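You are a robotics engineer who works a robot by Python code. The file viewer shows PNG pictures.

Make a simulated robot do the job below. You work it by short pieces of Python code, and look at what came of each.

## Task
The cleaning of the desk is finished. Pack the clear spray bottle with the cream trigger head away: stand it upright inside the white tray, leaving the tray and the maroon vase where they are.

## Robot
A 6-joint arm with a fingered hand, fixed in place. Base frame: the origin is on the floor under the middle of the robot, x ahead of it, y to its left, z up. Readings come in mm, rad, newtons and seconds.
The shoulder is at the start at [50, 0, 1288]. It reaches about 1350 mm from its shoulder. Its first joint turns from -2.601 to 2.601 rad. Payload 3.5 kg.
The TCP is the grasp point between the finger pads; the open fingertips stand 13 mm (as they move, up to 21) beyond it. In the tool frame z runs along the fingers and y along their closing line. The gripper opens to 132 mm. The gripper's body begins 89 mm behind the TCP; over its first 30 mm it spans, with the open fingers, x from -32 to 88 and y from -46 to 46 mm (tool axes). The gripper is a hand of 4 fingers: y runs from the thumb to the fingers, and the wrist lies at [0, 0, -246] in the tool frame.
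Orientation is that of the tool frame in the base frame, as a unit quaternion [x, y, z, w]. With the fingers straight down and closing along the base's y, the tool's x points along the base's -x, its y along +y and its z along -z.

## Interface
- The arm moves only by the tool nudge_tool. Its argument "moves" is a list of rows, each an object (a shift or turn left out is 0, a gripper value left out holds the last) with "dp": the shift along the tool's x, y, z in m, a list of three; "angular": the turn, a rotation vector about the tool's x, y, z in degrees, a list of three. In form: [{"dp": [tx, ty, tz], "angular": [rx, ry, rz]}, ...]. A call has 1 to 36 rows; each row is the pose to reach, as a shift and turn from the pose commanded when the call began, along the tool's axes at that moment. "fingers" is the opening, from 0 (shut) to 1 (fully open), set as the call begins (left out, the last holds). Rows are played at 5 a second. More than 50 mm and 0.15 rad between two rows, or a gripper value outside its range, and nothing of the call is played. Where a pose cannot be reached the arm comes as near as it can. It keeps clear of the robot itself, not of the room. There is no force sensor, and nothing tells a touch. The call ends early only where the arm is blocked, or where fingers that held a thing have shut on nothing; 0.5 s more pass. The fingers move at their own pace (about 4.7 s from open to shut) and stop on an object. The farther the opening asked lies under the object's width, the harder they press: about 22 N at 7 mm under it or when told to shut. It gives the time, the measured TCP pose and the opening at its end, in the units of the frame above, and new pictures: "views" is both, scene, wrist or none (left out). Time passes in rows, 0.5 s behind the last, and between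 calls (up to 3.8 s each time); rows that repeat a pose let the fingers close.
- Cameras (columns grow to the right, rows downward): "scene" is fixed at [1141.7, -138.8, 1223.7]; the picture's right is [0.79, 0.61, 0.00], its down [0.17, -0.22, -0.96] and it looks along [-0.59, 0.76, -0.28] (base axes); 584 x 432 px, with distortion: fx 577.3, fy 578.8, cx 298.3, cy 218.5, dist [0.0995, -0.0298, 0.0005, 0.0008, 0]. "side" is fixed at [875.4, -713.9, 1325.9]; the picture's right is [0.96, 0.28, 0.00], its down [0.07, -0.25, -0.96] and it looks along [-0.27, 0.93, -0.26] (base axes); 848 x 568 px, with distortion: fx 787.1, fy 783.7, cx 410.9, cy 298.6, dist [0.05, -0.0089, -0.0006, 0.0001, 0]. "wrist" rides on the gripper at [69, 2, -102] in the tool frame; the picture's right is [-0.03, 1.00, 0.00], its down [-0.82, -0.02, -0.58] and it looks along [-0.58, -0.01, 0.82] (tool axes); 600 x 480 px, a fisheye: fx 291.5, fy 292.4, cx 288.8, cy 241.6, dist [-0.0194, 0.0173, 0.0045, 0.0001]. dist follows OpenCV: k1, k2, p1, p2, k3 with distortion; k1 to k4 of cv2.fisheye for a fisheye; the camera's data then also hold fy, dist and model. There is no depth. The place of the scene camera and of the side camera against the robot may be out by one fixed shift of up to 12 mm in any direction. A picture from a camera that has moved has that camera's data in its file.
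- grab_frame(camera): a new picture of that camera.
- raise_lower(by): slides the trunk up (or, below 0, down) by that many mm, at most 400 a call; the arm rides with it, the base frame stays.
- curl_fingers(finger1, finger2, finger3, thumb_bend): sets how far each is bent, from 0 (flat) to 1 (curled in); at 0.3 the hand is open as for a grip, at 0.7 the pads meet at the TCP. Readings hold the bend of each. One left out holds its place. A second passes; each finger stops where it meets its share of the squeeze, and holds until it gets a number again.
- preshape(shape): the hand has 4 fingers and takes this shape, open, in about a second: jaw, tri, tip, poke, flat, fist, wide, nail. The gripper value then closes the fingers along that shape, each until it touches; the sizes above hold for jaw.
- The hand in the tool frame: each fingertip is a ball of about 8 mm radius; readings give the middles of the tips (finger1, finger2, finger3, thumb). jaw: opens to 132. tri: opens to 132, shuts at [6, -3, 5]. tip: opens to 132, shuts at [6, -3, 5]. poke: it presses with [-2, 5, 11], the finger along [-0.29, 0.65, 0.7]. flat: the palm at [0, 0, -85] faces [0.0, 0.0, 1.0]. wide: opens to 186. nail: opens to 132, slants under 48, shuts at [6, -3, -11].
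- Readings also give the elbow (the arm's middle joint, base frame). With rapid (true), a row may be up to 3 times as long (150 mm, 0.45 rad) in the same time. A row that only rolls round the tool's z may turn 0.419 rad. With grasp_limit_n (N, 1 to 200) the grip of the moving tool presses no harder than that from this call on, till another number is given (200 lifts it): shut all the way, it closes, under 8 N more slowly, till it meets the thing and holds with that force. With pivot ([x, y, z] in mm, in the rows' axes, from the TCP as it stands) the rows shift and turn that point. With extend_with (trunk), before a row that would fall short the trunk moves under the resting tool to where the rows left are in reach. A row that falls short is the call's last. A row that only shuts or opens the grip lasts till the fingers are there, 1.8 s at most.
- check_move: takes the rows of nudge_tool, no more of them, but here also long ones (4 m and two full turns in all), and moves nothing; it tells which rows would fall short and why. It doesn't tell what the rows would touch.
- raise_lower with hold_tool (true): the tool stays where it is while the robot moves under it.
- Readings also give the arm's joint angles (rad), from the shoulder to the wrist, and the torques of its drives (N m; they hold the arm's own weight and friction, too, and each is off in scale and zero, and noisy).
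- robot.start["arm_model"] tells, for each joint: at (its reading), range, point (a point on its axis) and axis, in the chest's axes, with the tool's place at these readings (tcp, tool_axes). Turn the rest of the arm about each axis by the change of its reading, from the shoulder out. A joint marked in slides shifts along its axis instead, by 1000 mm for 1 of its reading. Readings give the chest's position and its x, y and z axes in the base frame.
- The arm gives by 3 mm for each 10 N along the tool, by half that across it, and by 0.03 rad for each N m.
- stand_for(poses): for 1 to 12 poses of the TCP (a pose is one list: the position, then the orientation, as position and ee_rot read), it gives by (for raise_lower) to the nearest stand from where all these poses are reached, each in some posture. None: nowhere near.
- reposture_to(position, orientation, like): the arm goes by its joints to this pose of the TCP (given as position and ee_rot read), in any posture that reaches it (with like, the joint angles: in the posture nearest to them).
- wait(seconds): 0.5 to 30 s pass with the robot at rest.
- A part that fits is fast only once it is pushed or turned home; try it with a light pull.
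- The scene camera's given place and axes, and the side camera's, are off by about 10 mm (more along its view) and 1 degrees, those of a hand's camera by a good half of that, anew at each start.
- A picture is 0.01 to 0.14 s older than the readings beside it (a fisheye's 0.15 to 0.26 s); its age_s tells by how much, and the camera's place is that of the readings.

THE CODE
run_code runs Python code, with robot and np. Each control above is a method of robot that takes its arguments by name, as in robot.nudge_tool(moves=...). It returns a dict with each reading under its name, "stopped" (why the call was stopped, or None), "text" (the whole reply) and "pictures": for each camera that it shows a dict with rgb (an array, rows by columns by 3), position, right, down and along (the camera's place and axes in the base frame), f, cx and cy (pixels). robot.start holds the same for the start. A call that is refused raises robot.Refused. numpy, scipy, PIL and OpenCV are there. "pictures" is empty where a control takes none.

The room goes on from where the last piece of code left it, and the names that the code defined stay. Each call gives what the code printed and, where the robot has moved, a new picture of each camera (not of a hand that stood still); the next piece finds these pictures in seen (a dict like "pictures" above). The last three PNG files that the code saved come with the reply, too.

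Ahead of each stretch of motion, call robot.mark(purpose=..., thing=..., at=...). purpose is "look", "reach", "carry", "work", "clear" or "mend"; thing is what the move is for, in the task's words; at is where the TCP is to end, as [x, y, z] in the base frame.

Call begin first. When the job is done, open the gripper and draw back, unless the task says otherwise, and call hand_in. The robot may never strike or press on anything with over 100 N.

Request:
begin()

```text
The code runs in /workdir/runs/start0.
t: 0.0
position: [538.7, 389.1, 1040.6]
ee_rot: [-0.001, 1.0, 0.001, -0.001]
grip_width: 132.0
shape: jaw
bend: [0.3, 0.3, 0.3, 0.3]
fingertips: [[18.4, 74.5, 5.5], [-17.6, 73.8, 4.6], [-18.0, -73.9, 4.9], [18.1, -74.0, 5.1]]
joint angles: [-0.67, 0.0, 0.073, 0.072, 0.0, -1.571, -0.901]
joint torques: [-0.24, -0.11, 0.24, 0.1, 0.0, -0.05, -0.01]
elbow: [464.0, 325.1, 1288.1]
trunk travel left (down, up): [-953.0, 17.0]
chest position: [-1.1, -0.6, 1289.0]
chest axes: [[1.0, 0.0, 0.0], [0.0, 1.0, 0.0], [0.0, 0.0, 1.0]]
at 0 s; pictures: scene, wrist, side
```

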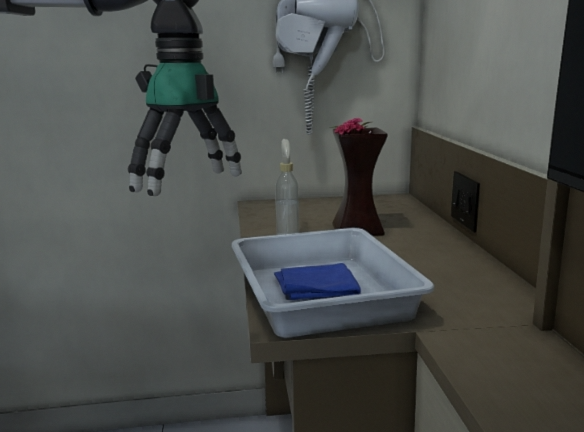

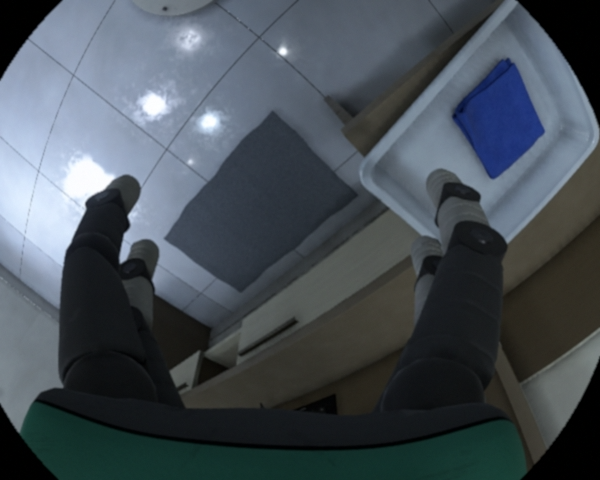

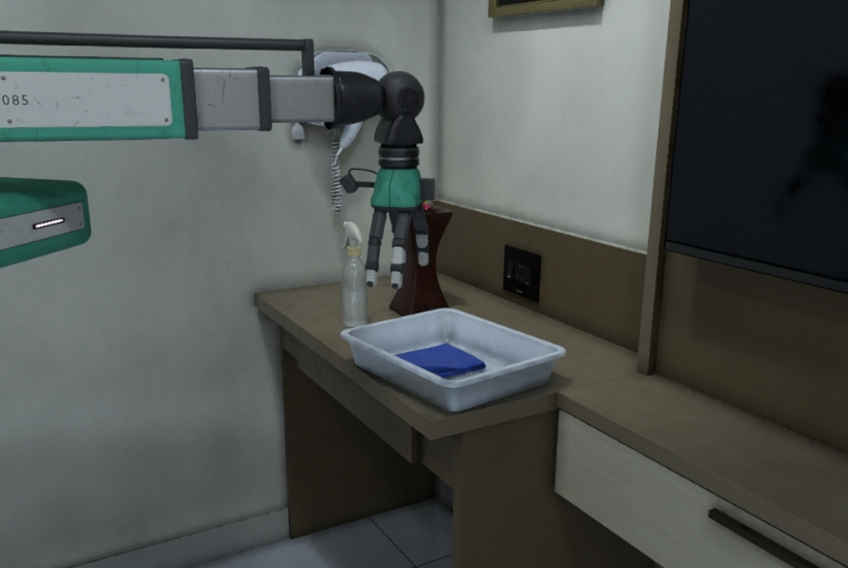

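```python
import numpy as np, cv2
from PIL import Image
st=robot.start
print(st.keys())
print(st['arm_model'])
P=st['pictures']
for k,p in P.items():
    print(k,{a:b for a,b in p.items() if a!='rgb'})
def crop(img,box,s,name):
    im=Image.fromarray(img).crop(box); im=im.resize((im.width*s,im.height*s),Image.BICUBIC); im.save(name)
crop(P['scene']['rgb'],(220,100,460,360),4,'a.png')
crop(P['side']['rgb'],(300,180,600,440),4,'b.png')
```

```text
dict_keys(['stopped', 'text', 't', 'position', 'ee_rot', 'grip_width', 'shape', 'bend', 'fingertips', 'joint angles', 'joint torques', 'elbow', 'trunk travel left (down, up)', 'chest position', 'chest axes', 'pictures', 'arm_model'])
{'at': [-0.6709, 0.00017, 0.07383, 0.07086, -0.00017, -1.5708, -0.89989], 'range': [[-2.56563, 2.56563], [0.0, 0.0], [0.0, 0.31416], [0.0, 0.31416], [-2.86234, 2.86234], [-2.00713, 2.00713], [-3.00197, 3.00197]], 'point': [[50.0, 0.0, -110.0], [50.0, 0.0, 0.0], [389.8, 269.8, 0.0], [461.0, 326.2, 0.0], [461.0, 326.2, 0.0], [539.3, 388.4, 0.0], [539.3, 388.4, -65.0]], 'axis': [[0.0, 0.0, -1.0], [0.0, 0.0, 0.0], [0.7832, 0.6217, 0.0], [0.7832, 0.6217, 0.0], [0.7832, 0.6217, 0.0], [0.6217, -0.7832, 0.0001], [0.0, -0.0001, -1.0]], 'slides': [False, False, True, True, False, False, False], 'tcp': [539.3, 388.4, -246.3], 'tool_axes': [[-1.0, 0.0, 0.0], [0.0, 1.0, -0.0001], [0.0, -0.0001, -1.0]]}
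scene {'position': array([1141.7, -138.8, 1223.7]), 'right': array([0.79  , 0.6131, 0.    ]), 'down': array([ 0.1733, -0.2234, -0.9592]), 'along': array([-0.588 ,  0.7578, -0.2827]), 'f': 577.3, 'cx': 298.3, 'cy': 218.5, 'fy': 578.8, 'dist': array([ 0.0995, -0.0298,  0.0005,  0.0008,  0.    ]), 'model': 'radial', 'age_s': 0.093}
wrist {'position': array([ 471.2,  390.2, 1143.8]), 'right': array([2.290e-02, 9.998e-01, 5.000e-04]), 'down': array([ 0.8159, -0.019 ,  0.5778]), 'along': array([ 0.5777, -0.0128, -0.8161]), 'f': 291.5, 'cx': 288.8, 'cy': 241.6, 'fy': 292.4, 'dist': array([-0.0194,  0.0173,  0.0045,  0.0001]), 'model': 'fisheye', 'age_s': 0.212}
side {'position': array([ 875.4, -713.9, 1325.9]), 'right': array([0.9608, 0.2771, 0.    ]), 'down': array([ 0.0733, -0.254 , -0.9644]), 'along': array([-0.2672,  0.9267, -0.2644]), 'f': 787.1, 'cx': 410.9, 'cy': 298.6, 'fy': 783.7, 'dist': array([ 0.05  , -0.0089, -0.0006,  0.0001,  0.    ]), 'model': 'radial', 'age_s': 0.061}
at 0 s; pictures: a.png, b.png
```

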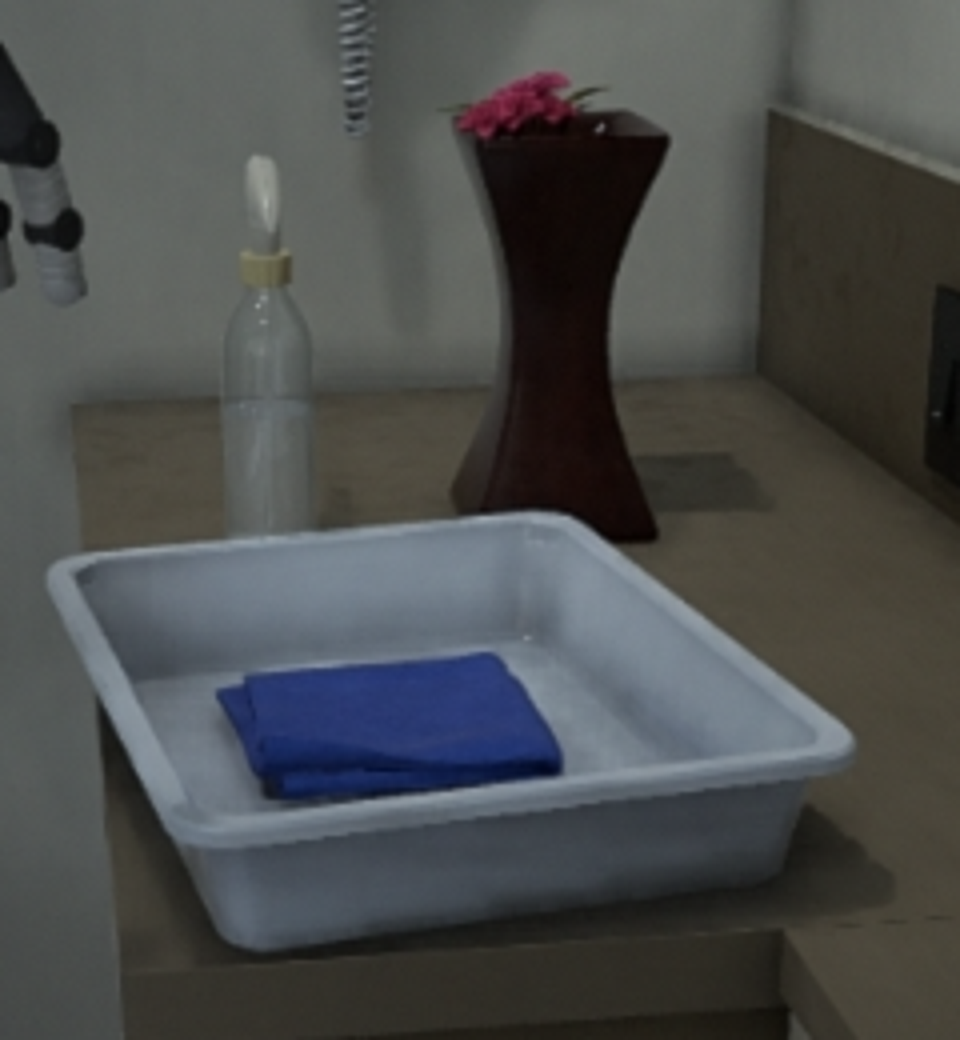

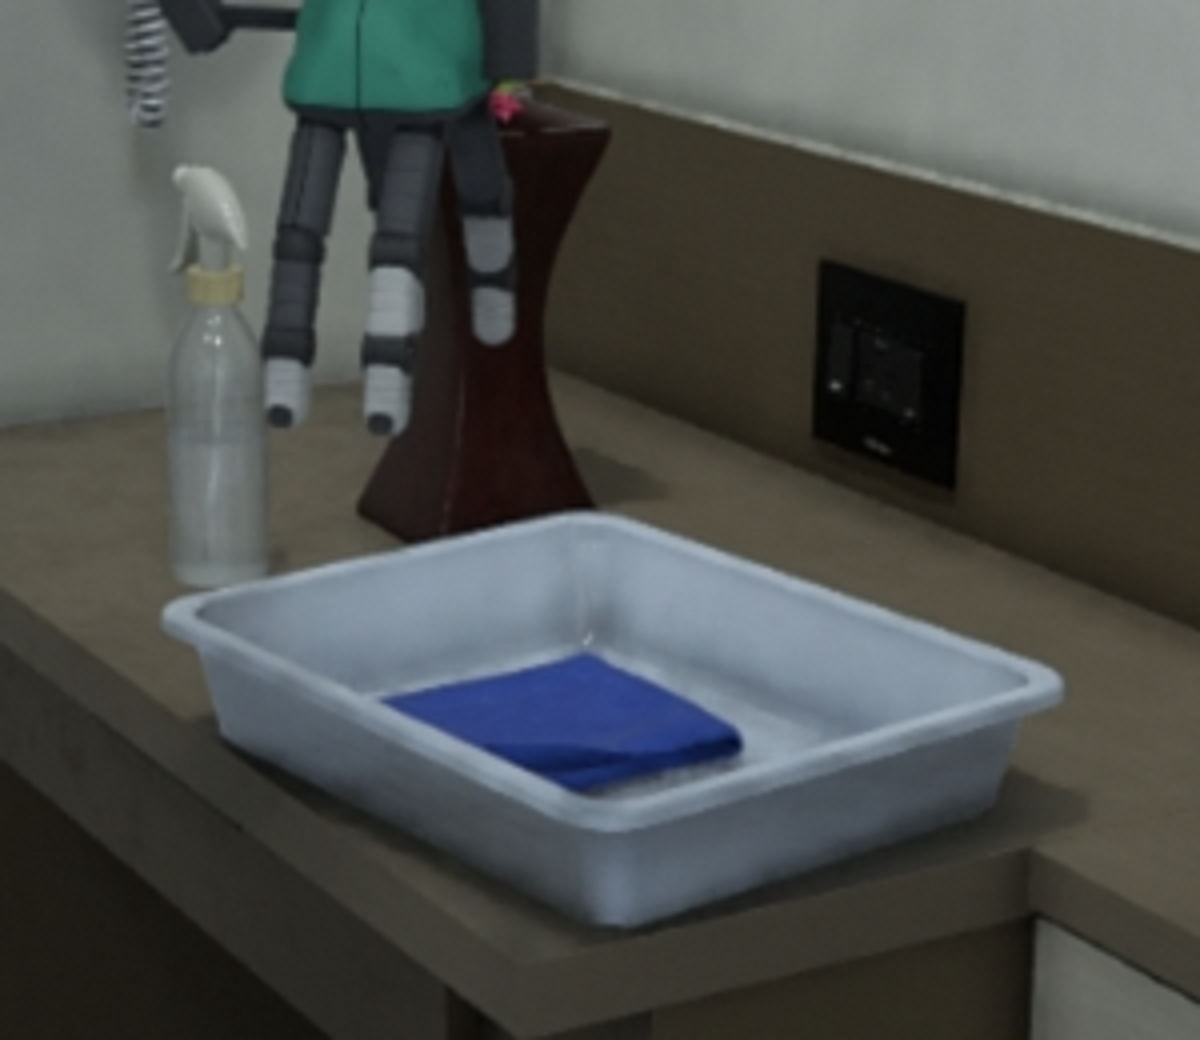

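```python
from scipy.spatial.transform import Rotation as Rot
def K(p): return np.array([[p['f'],0,p['cx']],[0,p.get('fy',p['f']),p['cy']],[0,0,1.]])
def Rm(p):
    M=np.array([p['right'],p['down'],p['along']]);U,_,V=np.linalg.svd(M);return U@V
def ray(p,uv):
    pt=np.array([[uv]],float)
    if p['model']=='fisheye': n=cv2.fisheye.undistortPoints(pt,K(p),np.array(p['dist'],float))[0,0]
    else: n=cv2.undistortPoints(pt,K(p),np.array(p['dist'],float))[0,0]
    d=Rm(p).T@np.array([n[0],n[1],1]);return np.array(p['position'],float),d/np.linalg.norm(d)
def proj(p,X):
    X=np.atleast_2d(np.array(X,float));c=(X-p['position'])@Rm(p).T
    if p['model']=='fisheye':
        r=np.hypot(c[:,0],c[:,1]);th=np.arctan2(r,c[:,2]);k=p['dist']
        td=th*(1+k[0]*th**2+k[1]*th**4+k[2]*th**6+k[3]*th**8)
        return np.c_[p['f']*td*c[:,0]/r+p['cx'],p['fy']*td*c[:,1]/r+p['cy']]
    return cv2.projectPoints(c,np.zeros(3),np.zeros(3),K(p),np.array(p['dist'],float))[0][:,0]
def tri(*obs):
    A=np.zeros((3,3));b=np.zeros(3);rs=[ray(p,uv) for p,uv in obs]
    for o,d in rs:
        M=np.eye(3)-np.outer(d,d);A+=M;b+=M@o
    X=np.linalg.solve(A,b)
    return X.round(1),[round(float(np.linalg.norm(np.cross(X-o,d))),1) for o,d in rs]
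def onz(p,uv,z):
    o,d=ray(p,uv);return (o+d*(z-o[2])/d[2]).round(1)
S,D,W=P['scene'],P['side'],P['wrist']
a=lambda x,y:(220+x/4-.375,100+y/4-.375)
b=lambda x,y:(300+x/4-.375,180+y/4-.375)
print('collar',tri((S,a(266,268)),(D,b(216,285))))
print('top',tri((S,a(261,155)),(D,b(195,166))))
print('liquid',tri((S,a(267,408)),(D,b(217,438))))
print('rim FL',tri((S,a(55,565)),(D,b(168,612))))
print('rim FR',tri((S,a(555,514)),(D,b(590,513))))
print('rim NR',tri((S,a(850,745)),(D,b(1058,680))))
print('rim NL',tri((S,a(195,835)),(D,b(605,822))))
print('desk corner',tri((S,a(122,975)),(D,b(520,965))))
print('desk corner2',tri((S,a(783,930)),(D,b(1030,850))))
print('desk far',tri((S,(238,201)),(D,(255,293))))
print('cloth FR',tri((S,a(495,654)),(D,b(590,652))))
print('cloth NR',tri((S,a(560,760)),(D,b(742,738))))
print('vase top NR',tri((S,a(670,137)),(D,b(611,128))))
def tips(r):
    R=Rot.from_quat(r['ee_rot']).as_matrix();return np.array(r['position'])+np.array(r['fingertips'])@R.T
T=tips(st)
for k,p in P.items(): print(k,proj(p,T).round(1))
crop(S['rgb'],(110,110,260,210),6,'a.png')
crop(D['rgb'],(340,200,460,310),7,'b.png')
crop(W['rgb'],(320,0,600,280),4,'c.png')
```

```text
collar (array([258.8, 950.5, 949. ]), [5.5, 5.5])
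top (array([ 240.2,  969.4, 1014.2]), [5.3, 5.3])
liquid (array([256.9, 952.7, 858.4]), [4.4, 4.4])
rim FL (array([327.6, 687.8, 839.8]), [4.3, 4.3])
rim FR (array([487. , 925.2, 839.2]), [3.9, 3.9])
rim NR (array([763.2, 716.4, 839.4]), [1.2, 1.2])
rim NL (array([599.9, 483.4, 837.6]), [1.8, 1.8])
desk corner (array([565.9, 476.5, 770.6]), [2.8, 2.8])
desk corner2 (array([758.1, 673.2, 769.7]), [1.1, 1.1])
desk far (array([-100.4, 1149.4,  767. ]), [9.4, 9.4])
cloth FR (array([510.9, 830. , 790. ]), [4.2, 4.2])
cloth NR (array([610.8, 734.7, 786.8]), [2.6, 2.6])
vase top NR (array([ 456.4, 1092.8, 1028.4]), [4.0, 4.0])
scene [[217.8 177.7]
 [234.8 180.5]
 [154.4 201. ]
 [136.4 196.8]]
wrist [[452.7 188.2]
 [434.4 252.8]
 [148.3 258.4]
 [127.5 196.1]]
side [[401.5 270.8]
 [423.  271.8]
 [396.1 295.3]
 [372.  293.6]]
at 0 s; pictures: a.png, b.png, c.png
```

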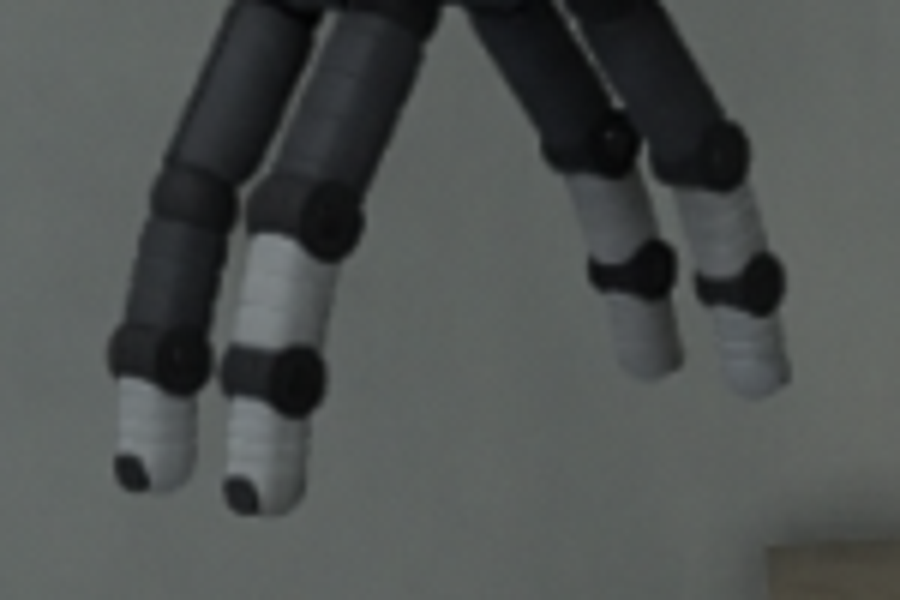

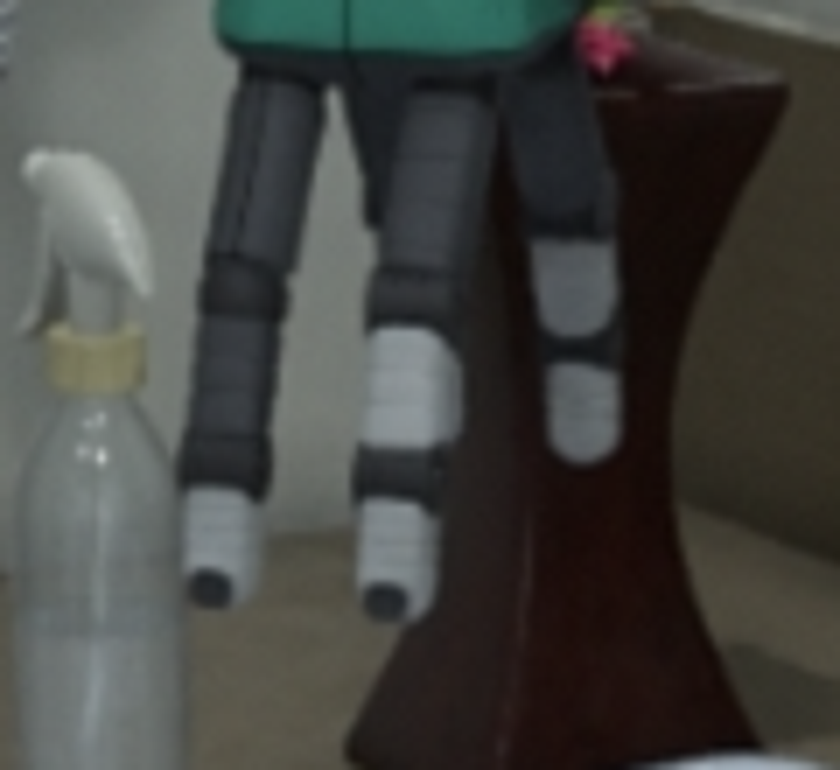

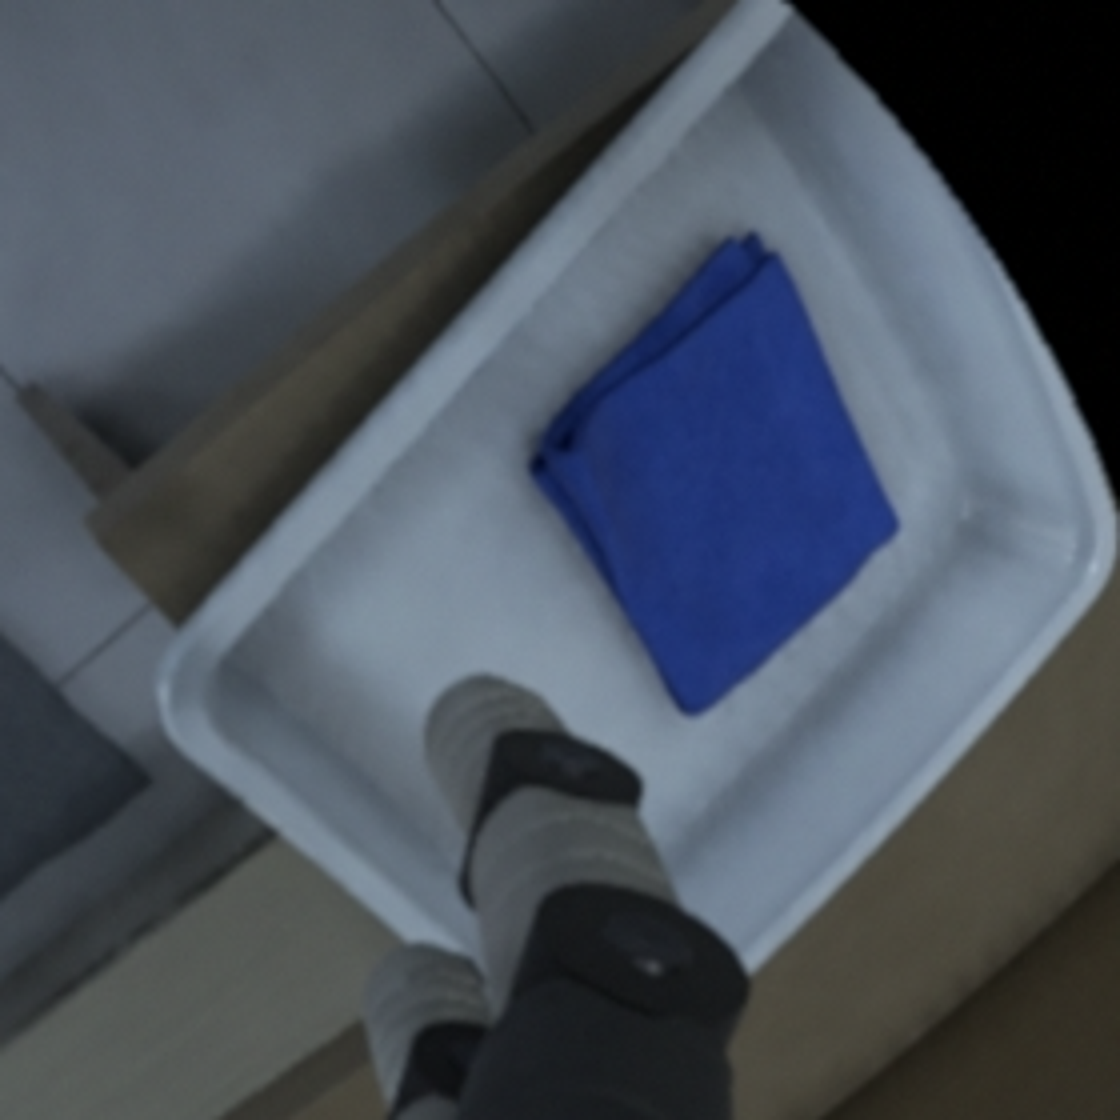

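```python
from scipy.optimize import least_squares
c=lambda x,y:(320+x/4-.375,y/4-.375)
def adj(p,x):
    q=dict(p);R=Rm(p);q['position']=np.array(p['position'])+R.T@x[:3]
    R2=Rot.from_rotvec(x[3:6]).as_matrix()@R
    q['right'],q['down'],q['along']=R2;return q
views={'S0':('scene',S),'D0':('side',D),'W0':('wrist',W)}
known=[('S0',T[0],(217.9,167.9)),('S0',T[1],(235.6,170.4)),('S0',T[2],(153.8,189.3)),('S0',T[3],(135.4,185.4)),
('D0',T[1],(423,261)),('D0',T[2],(396.2,283.2)),('D0',T[3],(371,281)),
('W0',T[0],(442,184.5)),('W0',T[1],(425.5,250.5)),('W0',T[2],(144,253.5)),('W0',T[3],(124,190.5))]
pts={'collar':[('S0',a(266,268)),('D0',b(216,285))],
'liquid':[('S0',a(267,408)),('D0',b(217,438))],
'rimFL':[('S0',a(58,568)),('D0',b(172,612))],
'rimFR':[('S0',a(550,516)),('D0',b(590,516)),('W0',c(1108,560))],
'rimNR':[('S0',a(845,742)),('D0',b(1052,680))],
'rimNL':[('S0',a(195,830)),('D0',b(605,820)),('W0',c(170,700))],
'desk1':[('S0',a(122,975)),('D0',b(520,965)),('W0',c(86,522))],
'desk2':[('S0',a(783,930)),('D0',b(1030,850))],
'desk3':[('S0',a(72,404)),('D0',(255,293))],
'deskback':[('S0',a(757,374)),('D0',b(545,366))][:1],
'clothFR':[('S0',a(495,654)),('D0',b(590,652)),('W0',c(899,525))],
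'clothNR':[('S0',a(560,755)),('D0',b(742,736)),('W0',c(692,714))],
'clothFL':[('S0',a(245,674)),('W0',c(775,254))],
'clothFL2':[('S0',a(217,690)),('W0',c(752,234))],
'clothNL':[('S0',a(266,790)),('W0',c(531,465))],
'floorFR':[('S0',a(526,637)),('D0',b(588,638)),('W0',c(966,512))],
}
pts={k:v for k,v in pts.items() if len(v)>1}
cams=['scene','side','wrist']
def BA(verbose=True,extra=None):
    names=list(pts)
    X0=np.array([tri(*[(views[v][1],uv) for v,uv in pts[n]])[0] for n in names])
    def unpack(x):
        cx={k:x[6*i:6*i+6] for i,k in enumerate(cams)};sh=x[18:21]
        V={}
        for v,(k,p) in views.items():
            q=adj(p,cx[k])
            if k!='wrist': q['position']=q['position']+sh
            V[v]=q
        return cx,sh,V,dict(zip(names,x[21:].reshape(-1,3)))
    def res(x):
        cx,sh,V,X=unpack(x);r=[]
        for k in cams:
            s=.55 if k=='wrist' else 1
            r+=list(cx[k][:3]/(np.array([5,5,9])*s))+list(cx[k][3:]/(.011*s))
        r+=list(sh/5)
        for v,Xk,uv in known: r+=list((proj(V[v],Xk)[0]-uv)/(2.5 if v[0]=='W' else .8))
        for n in names:
            for v,uv in pts[n]: r+=list((proj(V[v],X[n])[0]-uv)/(2 if n.startswith('rim') else 1.))
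        r+=[(X['desk1'][2]-X['desk2'][2])/1,(X['desk1'][2]-X['desk3'][2])/1]
        r+=[(X['rimFL'][2]-X[k][2])/2 for k in('rimFR','rimNR','rimNL')]
        r+=list((X['collar']-X['liquid'])[:2]/1.5)
        if extra: r+=extra(X)
        return np.array(r)
    s=least_squares(res,np.r_[np.zeros(21),X0.ravel()],x_scale='jac',loss='soft_l1',f_scale=2)
    cx,sh,V,X=unpack(s.x)
    C=np.sqrt(np.diag(np.linalg.inv(s.jac.T@s.jac)))[21:].reshape(-1,3)
    if verbose:
        print('cost',s.cost,sh.round(1))
        for k in cams: print(k,cx[k][:3].round(1),np.degrees(cx[k][3:]).round(2))
        for n,sd in zip(names,C): print(n,X[n].round(1),sd.round(1),[ (proj(V[v],X[n])[0]-uv).round(1).tolist() for v,uv in pts[n]])
        print([(v,(proj(V[v],Xk)[0]-uv).round(1).tolist()) for v,Xk,uv in known])
    return cx,sh,V,X
cx,sh,V,X=BA()
def fix(k,p):
    q=adj(p,cx[k])
    if k!='wrist': q['position']=q['position']+sh
    return q
crop(S['rgb'],(262,130,312,245),9,'a.png')
crop(D['rgb'],(330,215,380,335),9,'b.png')
```

```text
cost 19.591806485309007 [ -1.6  -0.1 -11. ]
scene [0.5 9.2 3.6] [-0.31  0.05 -0.36]
side [-2.4  0.3  3.5] [ 0.32 -0.22  0.25]
wrist [ 3.   1.5 -2.3] [ 0.3  -0.38  0.47]
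collar [265.  940.3 934. ] [5.6 9.5 3.3] [[-0.1, -0.3], [-0.1, 0.3]]
liquid [264.8 940.3 844.7] [5.7 9.5 3.8] [[0.1, 0.3], [0.1, -0.2]]
rimFL [336.1 678.3 826.5] [6.2 8.7 2.9] [[-0.2, -0.6], [0.2, 0.3]]
rimFR [497.2 901.7 827.1] [3.7 8.5 3.3] [[0.6, 0.3], [1.0, 0.3], [-0.2, -1.4]]
rimNR [762.8 705.1 826.6] [3.7 9.6 3.4] [[0.1, 0.4], [-0.1, -0.4]]
rimNL [602.2 479.2 826. ] [2.2 2.8 2.7] [[0.8, -0.3], [0.1, -1.2], [-0.8, -0.5]]
desk1 [568.4 465.7 758.7] [2.1 2.5 2.6] [[-2.0, 0.3], [-0.9, 0.6], [1.7, 2.5]]
desk2 [760.8 659.9 758.7] [2.4 5.9 2.7] [[0.1, 0.4], [-0.2, -0.4]]
desk3 [ -82.6 1125.4  758.6] [ 9.6 13.   2.8] [[-0.3, -0.5], [0.3, 0.1]]
clothFR [517.4 813.6 778.5] [2.6 6.  3.5] [[-0.4, -0.2], [0.3, 0.6], [0.3, 0.1]]
clothNR [614.6 722.7 776.3] [2.1 4.3 3. ] [[-0.1, 0.4], [-0.1, -0.3], [0.1, 0.1]]
clothFL [427.9 716.8 775.2] [3.  5.1 4. ] [[-0.5, 0.4], [0.3, 0.3]]
clothFL2 [422.1 706.  770.7] [3.1 5.1 4.2] [[1.0, -0.6], [-0.6, -0.5]]
clothNL [525.4 619.1 773.9] [2.2 3.6 3.4] [[1.4, -0.8], [-0.9, -0.8]]
floorFR [503.9 866.5 769.3] [2.9 6.9 3.8] [[0.0, -0.2], [0.3, -0.1], [-0.1, -0.3]]
[('S0', [0.0, 0.1]), ('S0', [-0.5, -0.1]), ('S0', [0.2, 0.1]), ('S0', [0.4, 0.3]), ('D0', [-0.2, -0.5]), ('D0', [-0.3, -0.1]), ('D0', [0.6, 0.4]), ('W0', [1.4, 0.9]), ('W0', [0.1, -1.0]), ('W0', [-0.5, -0.8]), ('W0', [-0.5, 0.8])]
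at 0 s; pictures: a.png, b.png
```

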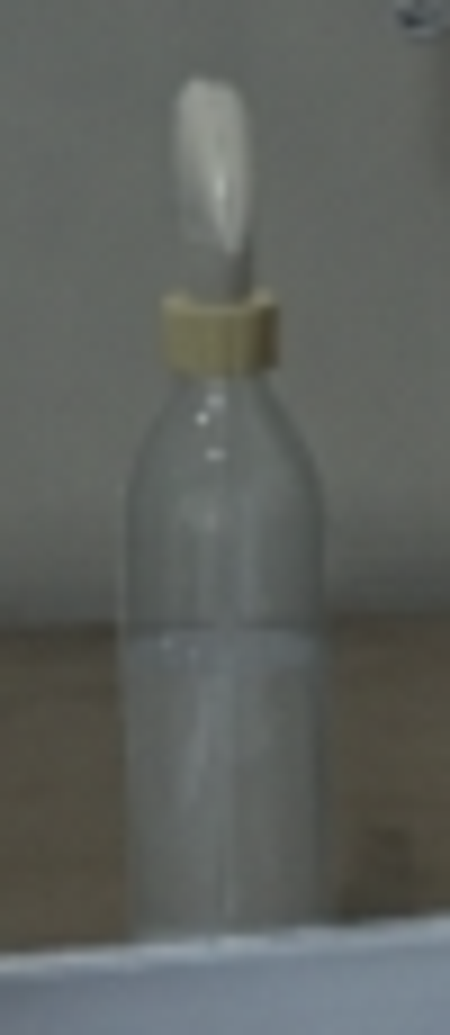

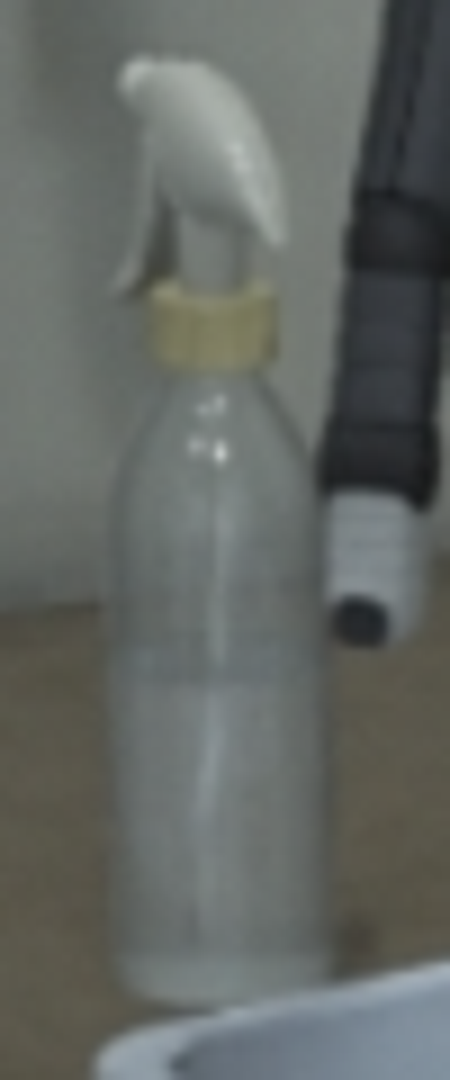

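```python
Sf,Df,Wf=V['S0'],V['D0'],V['W0']
b9=lambda x,y:(330+x/9-.44,215+y/9-.44)
a9=lambda x,y:(262+x/9-.44,130+y/9-.44)
print('bottle base front',onz(Df,b9(222,1005),759))
def atxy(p,uv,xy):
    o,d=ray(p,uv);t=((np.array(xy)-o[:2])@d[:2])/(d[:2]@d[:2]);return (o+t*d).round(1)
B=(265,940)
for y,l,r in[(520,113,318),(600,107,322),(800,110,330),(950,112,332)]:
    L,Rr=atxy(Df,b9(l,y),B),atxy(Df,b9(r,y),B);print(L[2],np.linalg.norm(L-Rr))
for y,l,r in[(450,138,305),(500,124,322),(550,121,325),(800,126,330)]:
    L,Rr=atxy(Sf,a9(l,y),B),atxy(Sf,a9(r,y),B);print(L[2],np.linalg.norm(L-Rr))
print('top',tri((Sf,a9(205,78)),(Df,b9(180,58))))
print('vase base',onz(Sf,a(658,538),759),onz(Sf,a(450,497),759),onz(Df,b(357,512),759))
def ori(az,pitch,roll=0):
    az,pitch=np.radians([az,pitch])
    z=np.array([np.cos(az)*np.cos(pitch),np.sin(az)*np.cos(pitch),-np.sin(pitch)])
    x=np.array([np.cos(az)*np.sin(pitch),np.sin(az)*np.sin(pitch),np.cos(pitch)])
    return Rot.from_matrix(np.c_[x,np.cross(z,x),z])*Rot.from_euler('z',roll,degrees=True)
def rows(p0,R0,poses):
    return [{'dp':(R0.inv().apply(np.array(p)-p0)/1000).tolist(),'angular':(R0.inv()*R).as_rotvec(degrees=True).tolist()} for p,R in poses]
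p0=np.array(st['position']);R0=Rot.from_quat(st['ee_rot'])
print((ori(38.44,90,-141.56).inv()*R0).magnitude())
def fk(az,rad,h,pitch,roll):
    R=ori(az,pitch,roll);w=np.array([50+rad*np.cos(np.radians(az)),rad*np.sin(np.radians(az)),h]);return w+R.apply([0,0,246]),R
q0=np.array([38.5,624.7,1286.6,90,-141.5]);q1=np.array([77.1,600,975,20,0])
N=24
path=[fk(*(q0+(q1-q0)*(i/N))) for i in range(1,N+1)]
for p,R in path[::3]+path[-1:]: print(p.round())
r=robot.check_move(moves=rows(p0,R0,path));print(r['text'])
print(robot.stand_for(poses=[list(path[-1][0])+list(path[-1][1].as_quat())])['text'])
```

```text
bottle base front [269.5 925.3 759. ]
884.7 52.077922385594455
863.6 54.70996252968922
810.3 56.4461690462692
769.8 56.798327440163256
901.5 45.4975823533515
887.7 54.180992977242454
873.7 55.88345014402749
802.6 56.743193424409874
top (array([ 253.1,  949.8, 1000.7]), [0.6, 0.6])
vase base [ 457.6 1091.7  759. ] [ 301.7 1087.8  759. ] [ 300.  1095.7  759. ]
0.0034640981510424447
[ 537.  410. 1028.]
[525. 473. 994.]
[504. 537. 965.]
[476. 598. 942.]
[438. 656. 924.]
[392. 709. 910.]
[339. 754. 900.]
[279. 791. 894.]
[236. 810. 891.]
would fall short: row 1, 2, 3, 4, 5, 6, 7, 8, 9, 10, 11, 12, 13, 14, 15, 16, 17, 18, 19, 20, 21, 22, 23, 24 (row 1: the arm can't take that pose from this posture; short by 23.0 mm and 0.087 rad; no clear posture reaches the last pose from here; with extend_with the robot looks for a place from which the rows are in reach)
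fingertips at the last pose, as now bent (base frame): [[312.0, 804.0, 905.0], [309.0, 792.0, 872.0], [165.0, 825.0, 871.0], [168.0, 837.0, 905.0]]
by: None
at 0 s; pictures: scene, wrist, side
```

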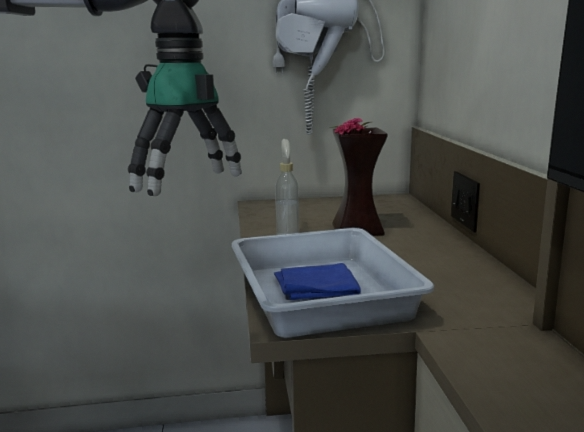

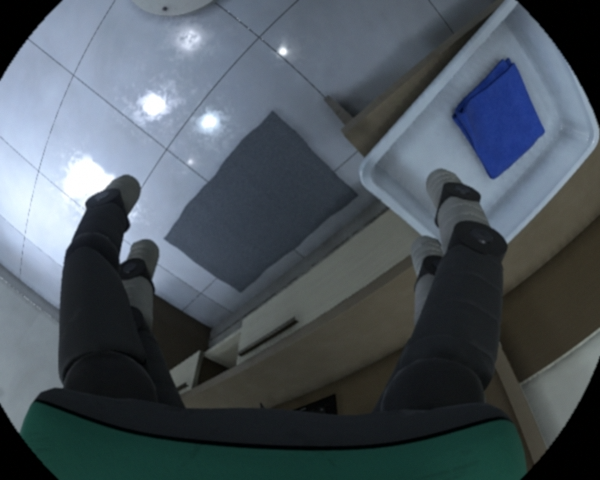

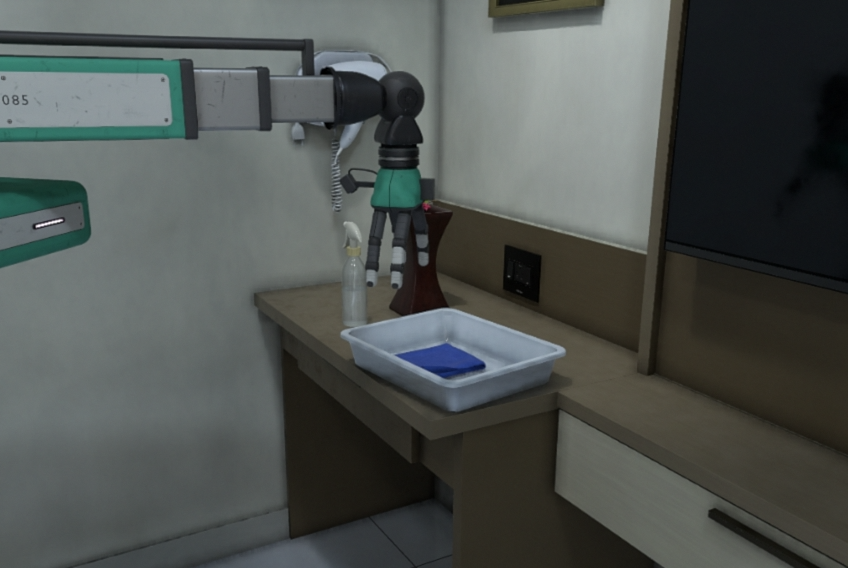

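```python
def chk(name,poses,p=None,R=None):
    try: print(name,'->',robot.check_move(moves=rows(p0 if p is None else p,R0 if R is None else R,poses))['text'].split('\n')[0])
    except robot.Refused as e: print(name,'REF',e)
chk('same',[(p0,R0)])
for d in[(0,0,-5),(0,0,-20),(0,0,-45),(0,0,-100),(0,0,-300),(0,0,10),(30,0,0),(0,30,0),(-200,200,0)]: chk(d,[(p0+d,R0)])
chk('roll',[fk(38.5,624.7,1286.6,90,-100)])
chk('roll0',[fk(38.5,624.7,1286.6,90,0)])
chk('pitch',[fk(38.5,624.7,1286.6,85,-141.5)])
q1=np.array([77.1,600,1286.6,20,0])
chk('level',[fk(*(q0+(q1-q0)*(i/N))) for i in range(1,N+1)])
for q in [(77,600,1286.6,20,0),(77,600,1188,20,0),(77,600,988,20,0),(77,733,946,20,0),(77,733,1000,35,0),(77,800,1050,45,0),(77,964,1188,90,0),(48,620,950,20,0)]:
    p,R=fk(*q);print(q,robot.stand_for(poses=[list(p)+list(R.as_quat())])['text'])
```

```text
same -> every row is in reach
(0, 0, -5) -> would fall short: row 1 (row 1: the arm can't take that pose from this posture; short by 5.0 mm and 0.0 rad; no clear posture reaches the last pose from here; with extend_with the robot looks for a place from which the rows are in reach)
(0, 0, -20) -> would fall short: row 1 (row 1: the arm can't take that pose from this posture; short by 20.0 mm and 0.0 rad; no clear posture reaches the last pose from here; with extend_with the robot looks for a place from which the rows are in reach)
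(0, 0, -45) -> would fall short: row 1 (row 1: the arm can't take that pose from this posture; short by 45.0 mm and 0.0 rad; no clear posture reaches the last pose from here; with extend_with the robot looks for a place from which the rows are in reach)
(0, 0, -100) -> would fall short: row 1 (row 1: the arm can't take that pose from this posture; short by 100.0 mm and 0.0 rad; the last pose is in reach with the trunk moved by -100.0 mm; with extend_with the robot looks for a place from which the rows are in reach)
(0, 0, -300) -> would fall short: row 1 (row 1: the arm can't take that pose from this posture; short by 300.0 mm and 0.0 rad; the last pose is in reach with the trunk moved by -300.0 mm; with extend_with the robot looks for a place from which the rows are in reach)
(0, 0, 10) -> would fall short: row 1 (row 1: the arm can't take that pose from this posture; short by 10.0 mm and 0.0 rad; no clear posture reaches the last pose from here; with extend_with the robot looks for a place from which the rows are in reach)
(30, 0, 0) -> every row is in reach
(0, 30, 0) -> every row is in reach
(-200, 200, 0) -> every row is in reach
roll -> every row is in reach
roll0 -> every row is in reach
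pitch -> every row is in reach
level -> every row is in reach
(77, 600, 1286.6, 20, 0) by: 0.0
(77, 600, 1188, 20, 0) by: -100.0
(77, 600, 988, 20, 0) by: -300.0
(77, 733, 946, 20, 0) by: None
(77, 733, 1000, 35, 0) by: None
(77, 800, 1050, 45, 0) by: None
(77, 964, 1188, 90, 0) by: -100.0
(48, 620, 950, 20, 0) by: None
at 0 s; pictures: scene, wrist, side
```

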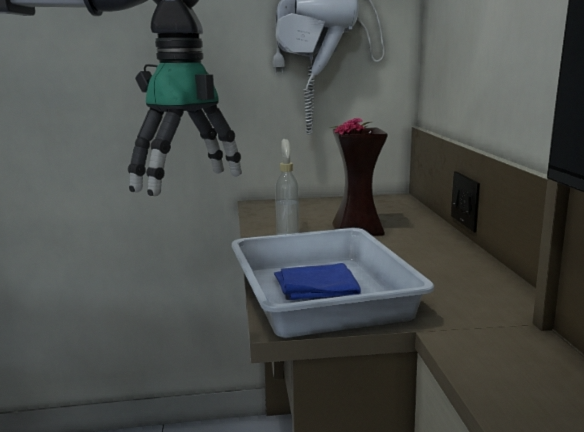

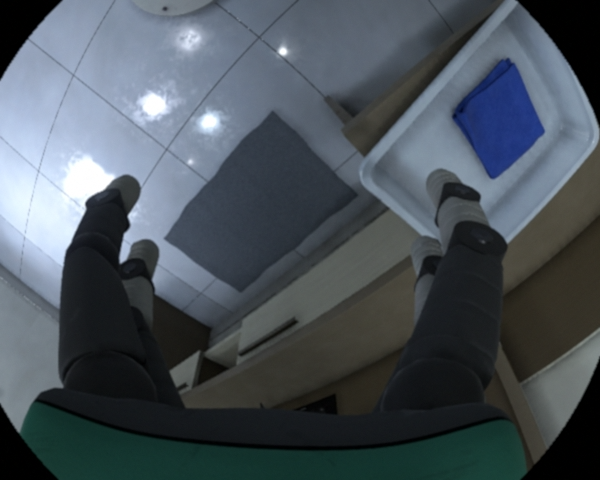

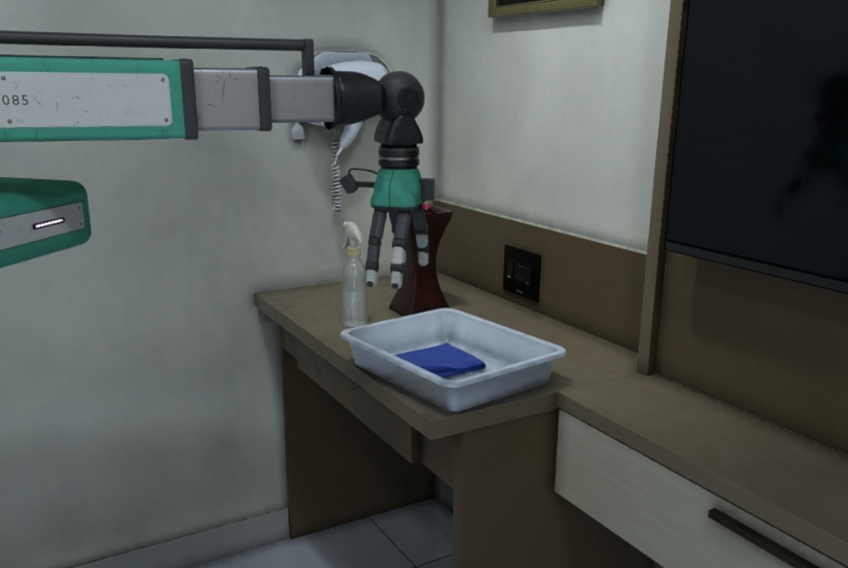

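```python
def ease(N,ramp=4):
    v=np.array([min(1,(i+1)/(ramp+1),(N-i)/(ramp+1)) for i in range(N)]);return np.cumsum(v)/v.sum()
def steps(p,R,path):
    L=[(p,R)]+path
    return max(np.linalg.norm(L[i+1][0]-L[i][0]) for i in range(len(path))),max((L[i][1].inv()*L[i+1][1]).magnitude() for i in range(len(path)))
p0=np.array([539.3,388.4,1041.7]);R0=Rot.from_quat([0,1,0,0])
q0=np.array([38.44,624.7,1287.7,90,-141.56]);q1=np.array([77.1,605,1287.7,20,0])
path=[fk(*(q0+(q1-q0)*s)) for s in ease(23,3)]
print(steps(p0,R0,path));mv=rows(p0,R0,path)
t=robot.check_move(moves=mv)['text'];print(t)
assert t.startswith('every')
pre=path[-1][0].copy();pre[2]=863
robot.mark(purpose='reach',thing='clear spray bottle',at=pre.round().tolist())
r1=robot.nudge_tool(moves=mv,fingers=1,views='both');print(r1['text'])
pic1=dict(r1['pictures'])
if 'side' not in pic1: pic1.update(robot.grab_frame(camera='side')['pictures'])
```

```text
(np.float64(31.46217783746348), 0.12782595937892444)
every row is in reach
fingertips at the last pose, as now bent (base frame): [[311.0, 809.0, 1218.0], [309.0, 797.0, 1185.0], [164.0, 830.0, 1184.0], [167.0, 842.0, 1218.0]]
t: 5.1
position: [237.1, 814.9, 1202.9]
ee_rot: [0.641, 0.511, 0.448, -0.357]
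grip_width: 132.0
shape: jaw
bend: [0.3, 0.3, 0.3, 0.3]
fingertips: [[18.4, 74.5, 5.5], [-17.6, 73.8, 4.6], [-18.0, -73.9, 4.9], [18.1, -74.0, 5.1]]
joint angles: [-1.346, 0.0, 0.063, 0.061, -0.005, -0.351, 1.578]
joint torques: [0.24, -0.01, 0.25, 0.26, 0.08, 1.08, -0.02]
elbow: [159.4, 493.5, 1286.4]
joints allow a turn about the tool's z of: [1.396, -4.538]
trunk travel left (down, up): [-953.0, 17.0]
chest position: [-1.1, -0.6, 1289.0]
chest axes: [[1.0, 0.0, 0.0], [0.0, 1.0, 0.0], [0.0, 0.0, 1.0]]
at 5 s; pictures: scene, wrist, side
```

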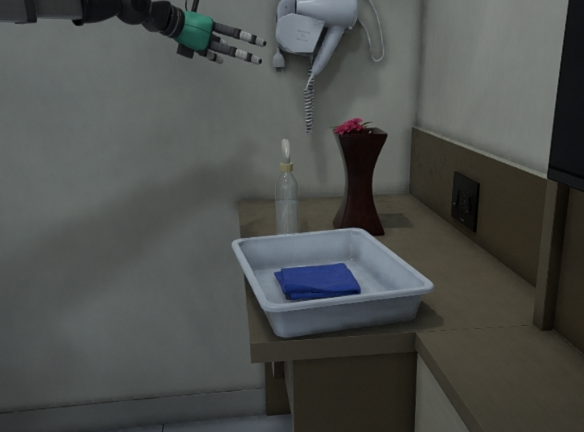

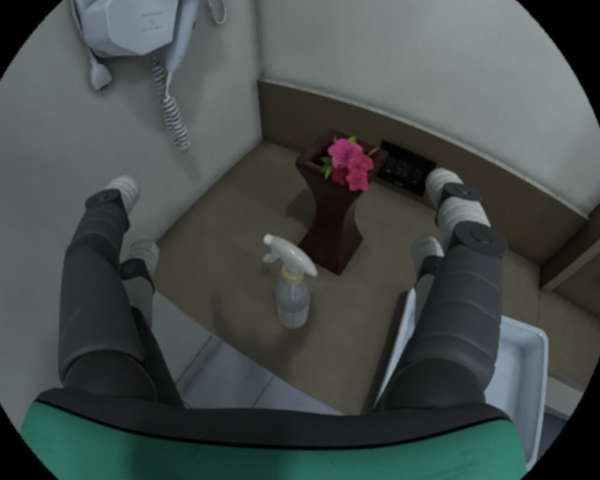

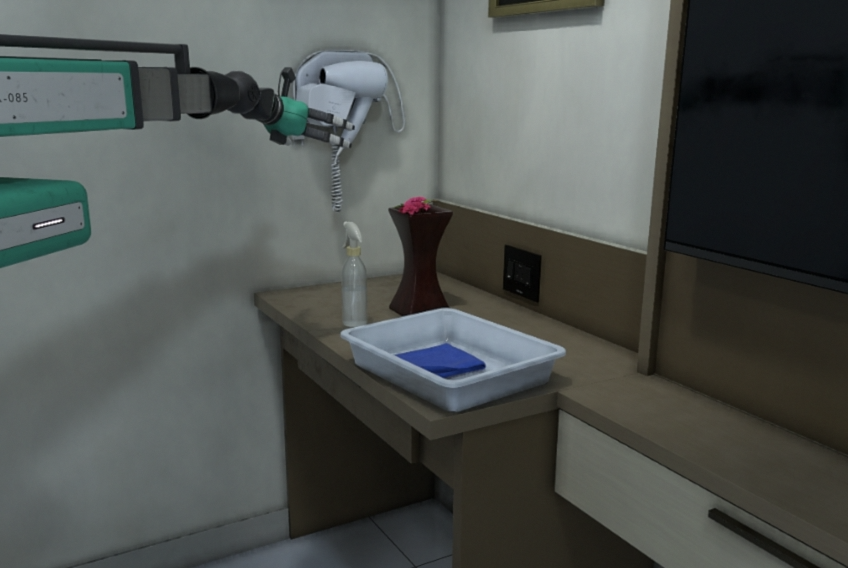

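```python
P1=dict(seen)
crop(P1['wrist']['rgb'],(240,120,400,340),5,'a.png')
crop(P1['scene']['rgb'],(160,0,280,80),8,'b.png')
crop(P1['side']['rgb'],(250,60,470,330),4,'c.png')
T1=tips(r1)
for k in('scene','side'): print(k,proj(fix(k,P1[k]),T1).round(1))
print(proj(fix('wrist',P1['wrist']),[X['collar'],[265,940,759],X['rimNR']]))
```

```text
scene [[262.3  42.2]
 [257.4  59.4]
 [219.3  59. ]
 [223.3  43.1]]
side [[351.2 127.3]
 [347.6 144.7]
 [288.2 141.7]
 [291.2 124.8]]
[[287.84536171 269.6717969 ]
 [289.34197372 312.28678641]
 [539.97651517 331.29824577]]
at 5 s; pictures: a.png, b.png, c.png
```

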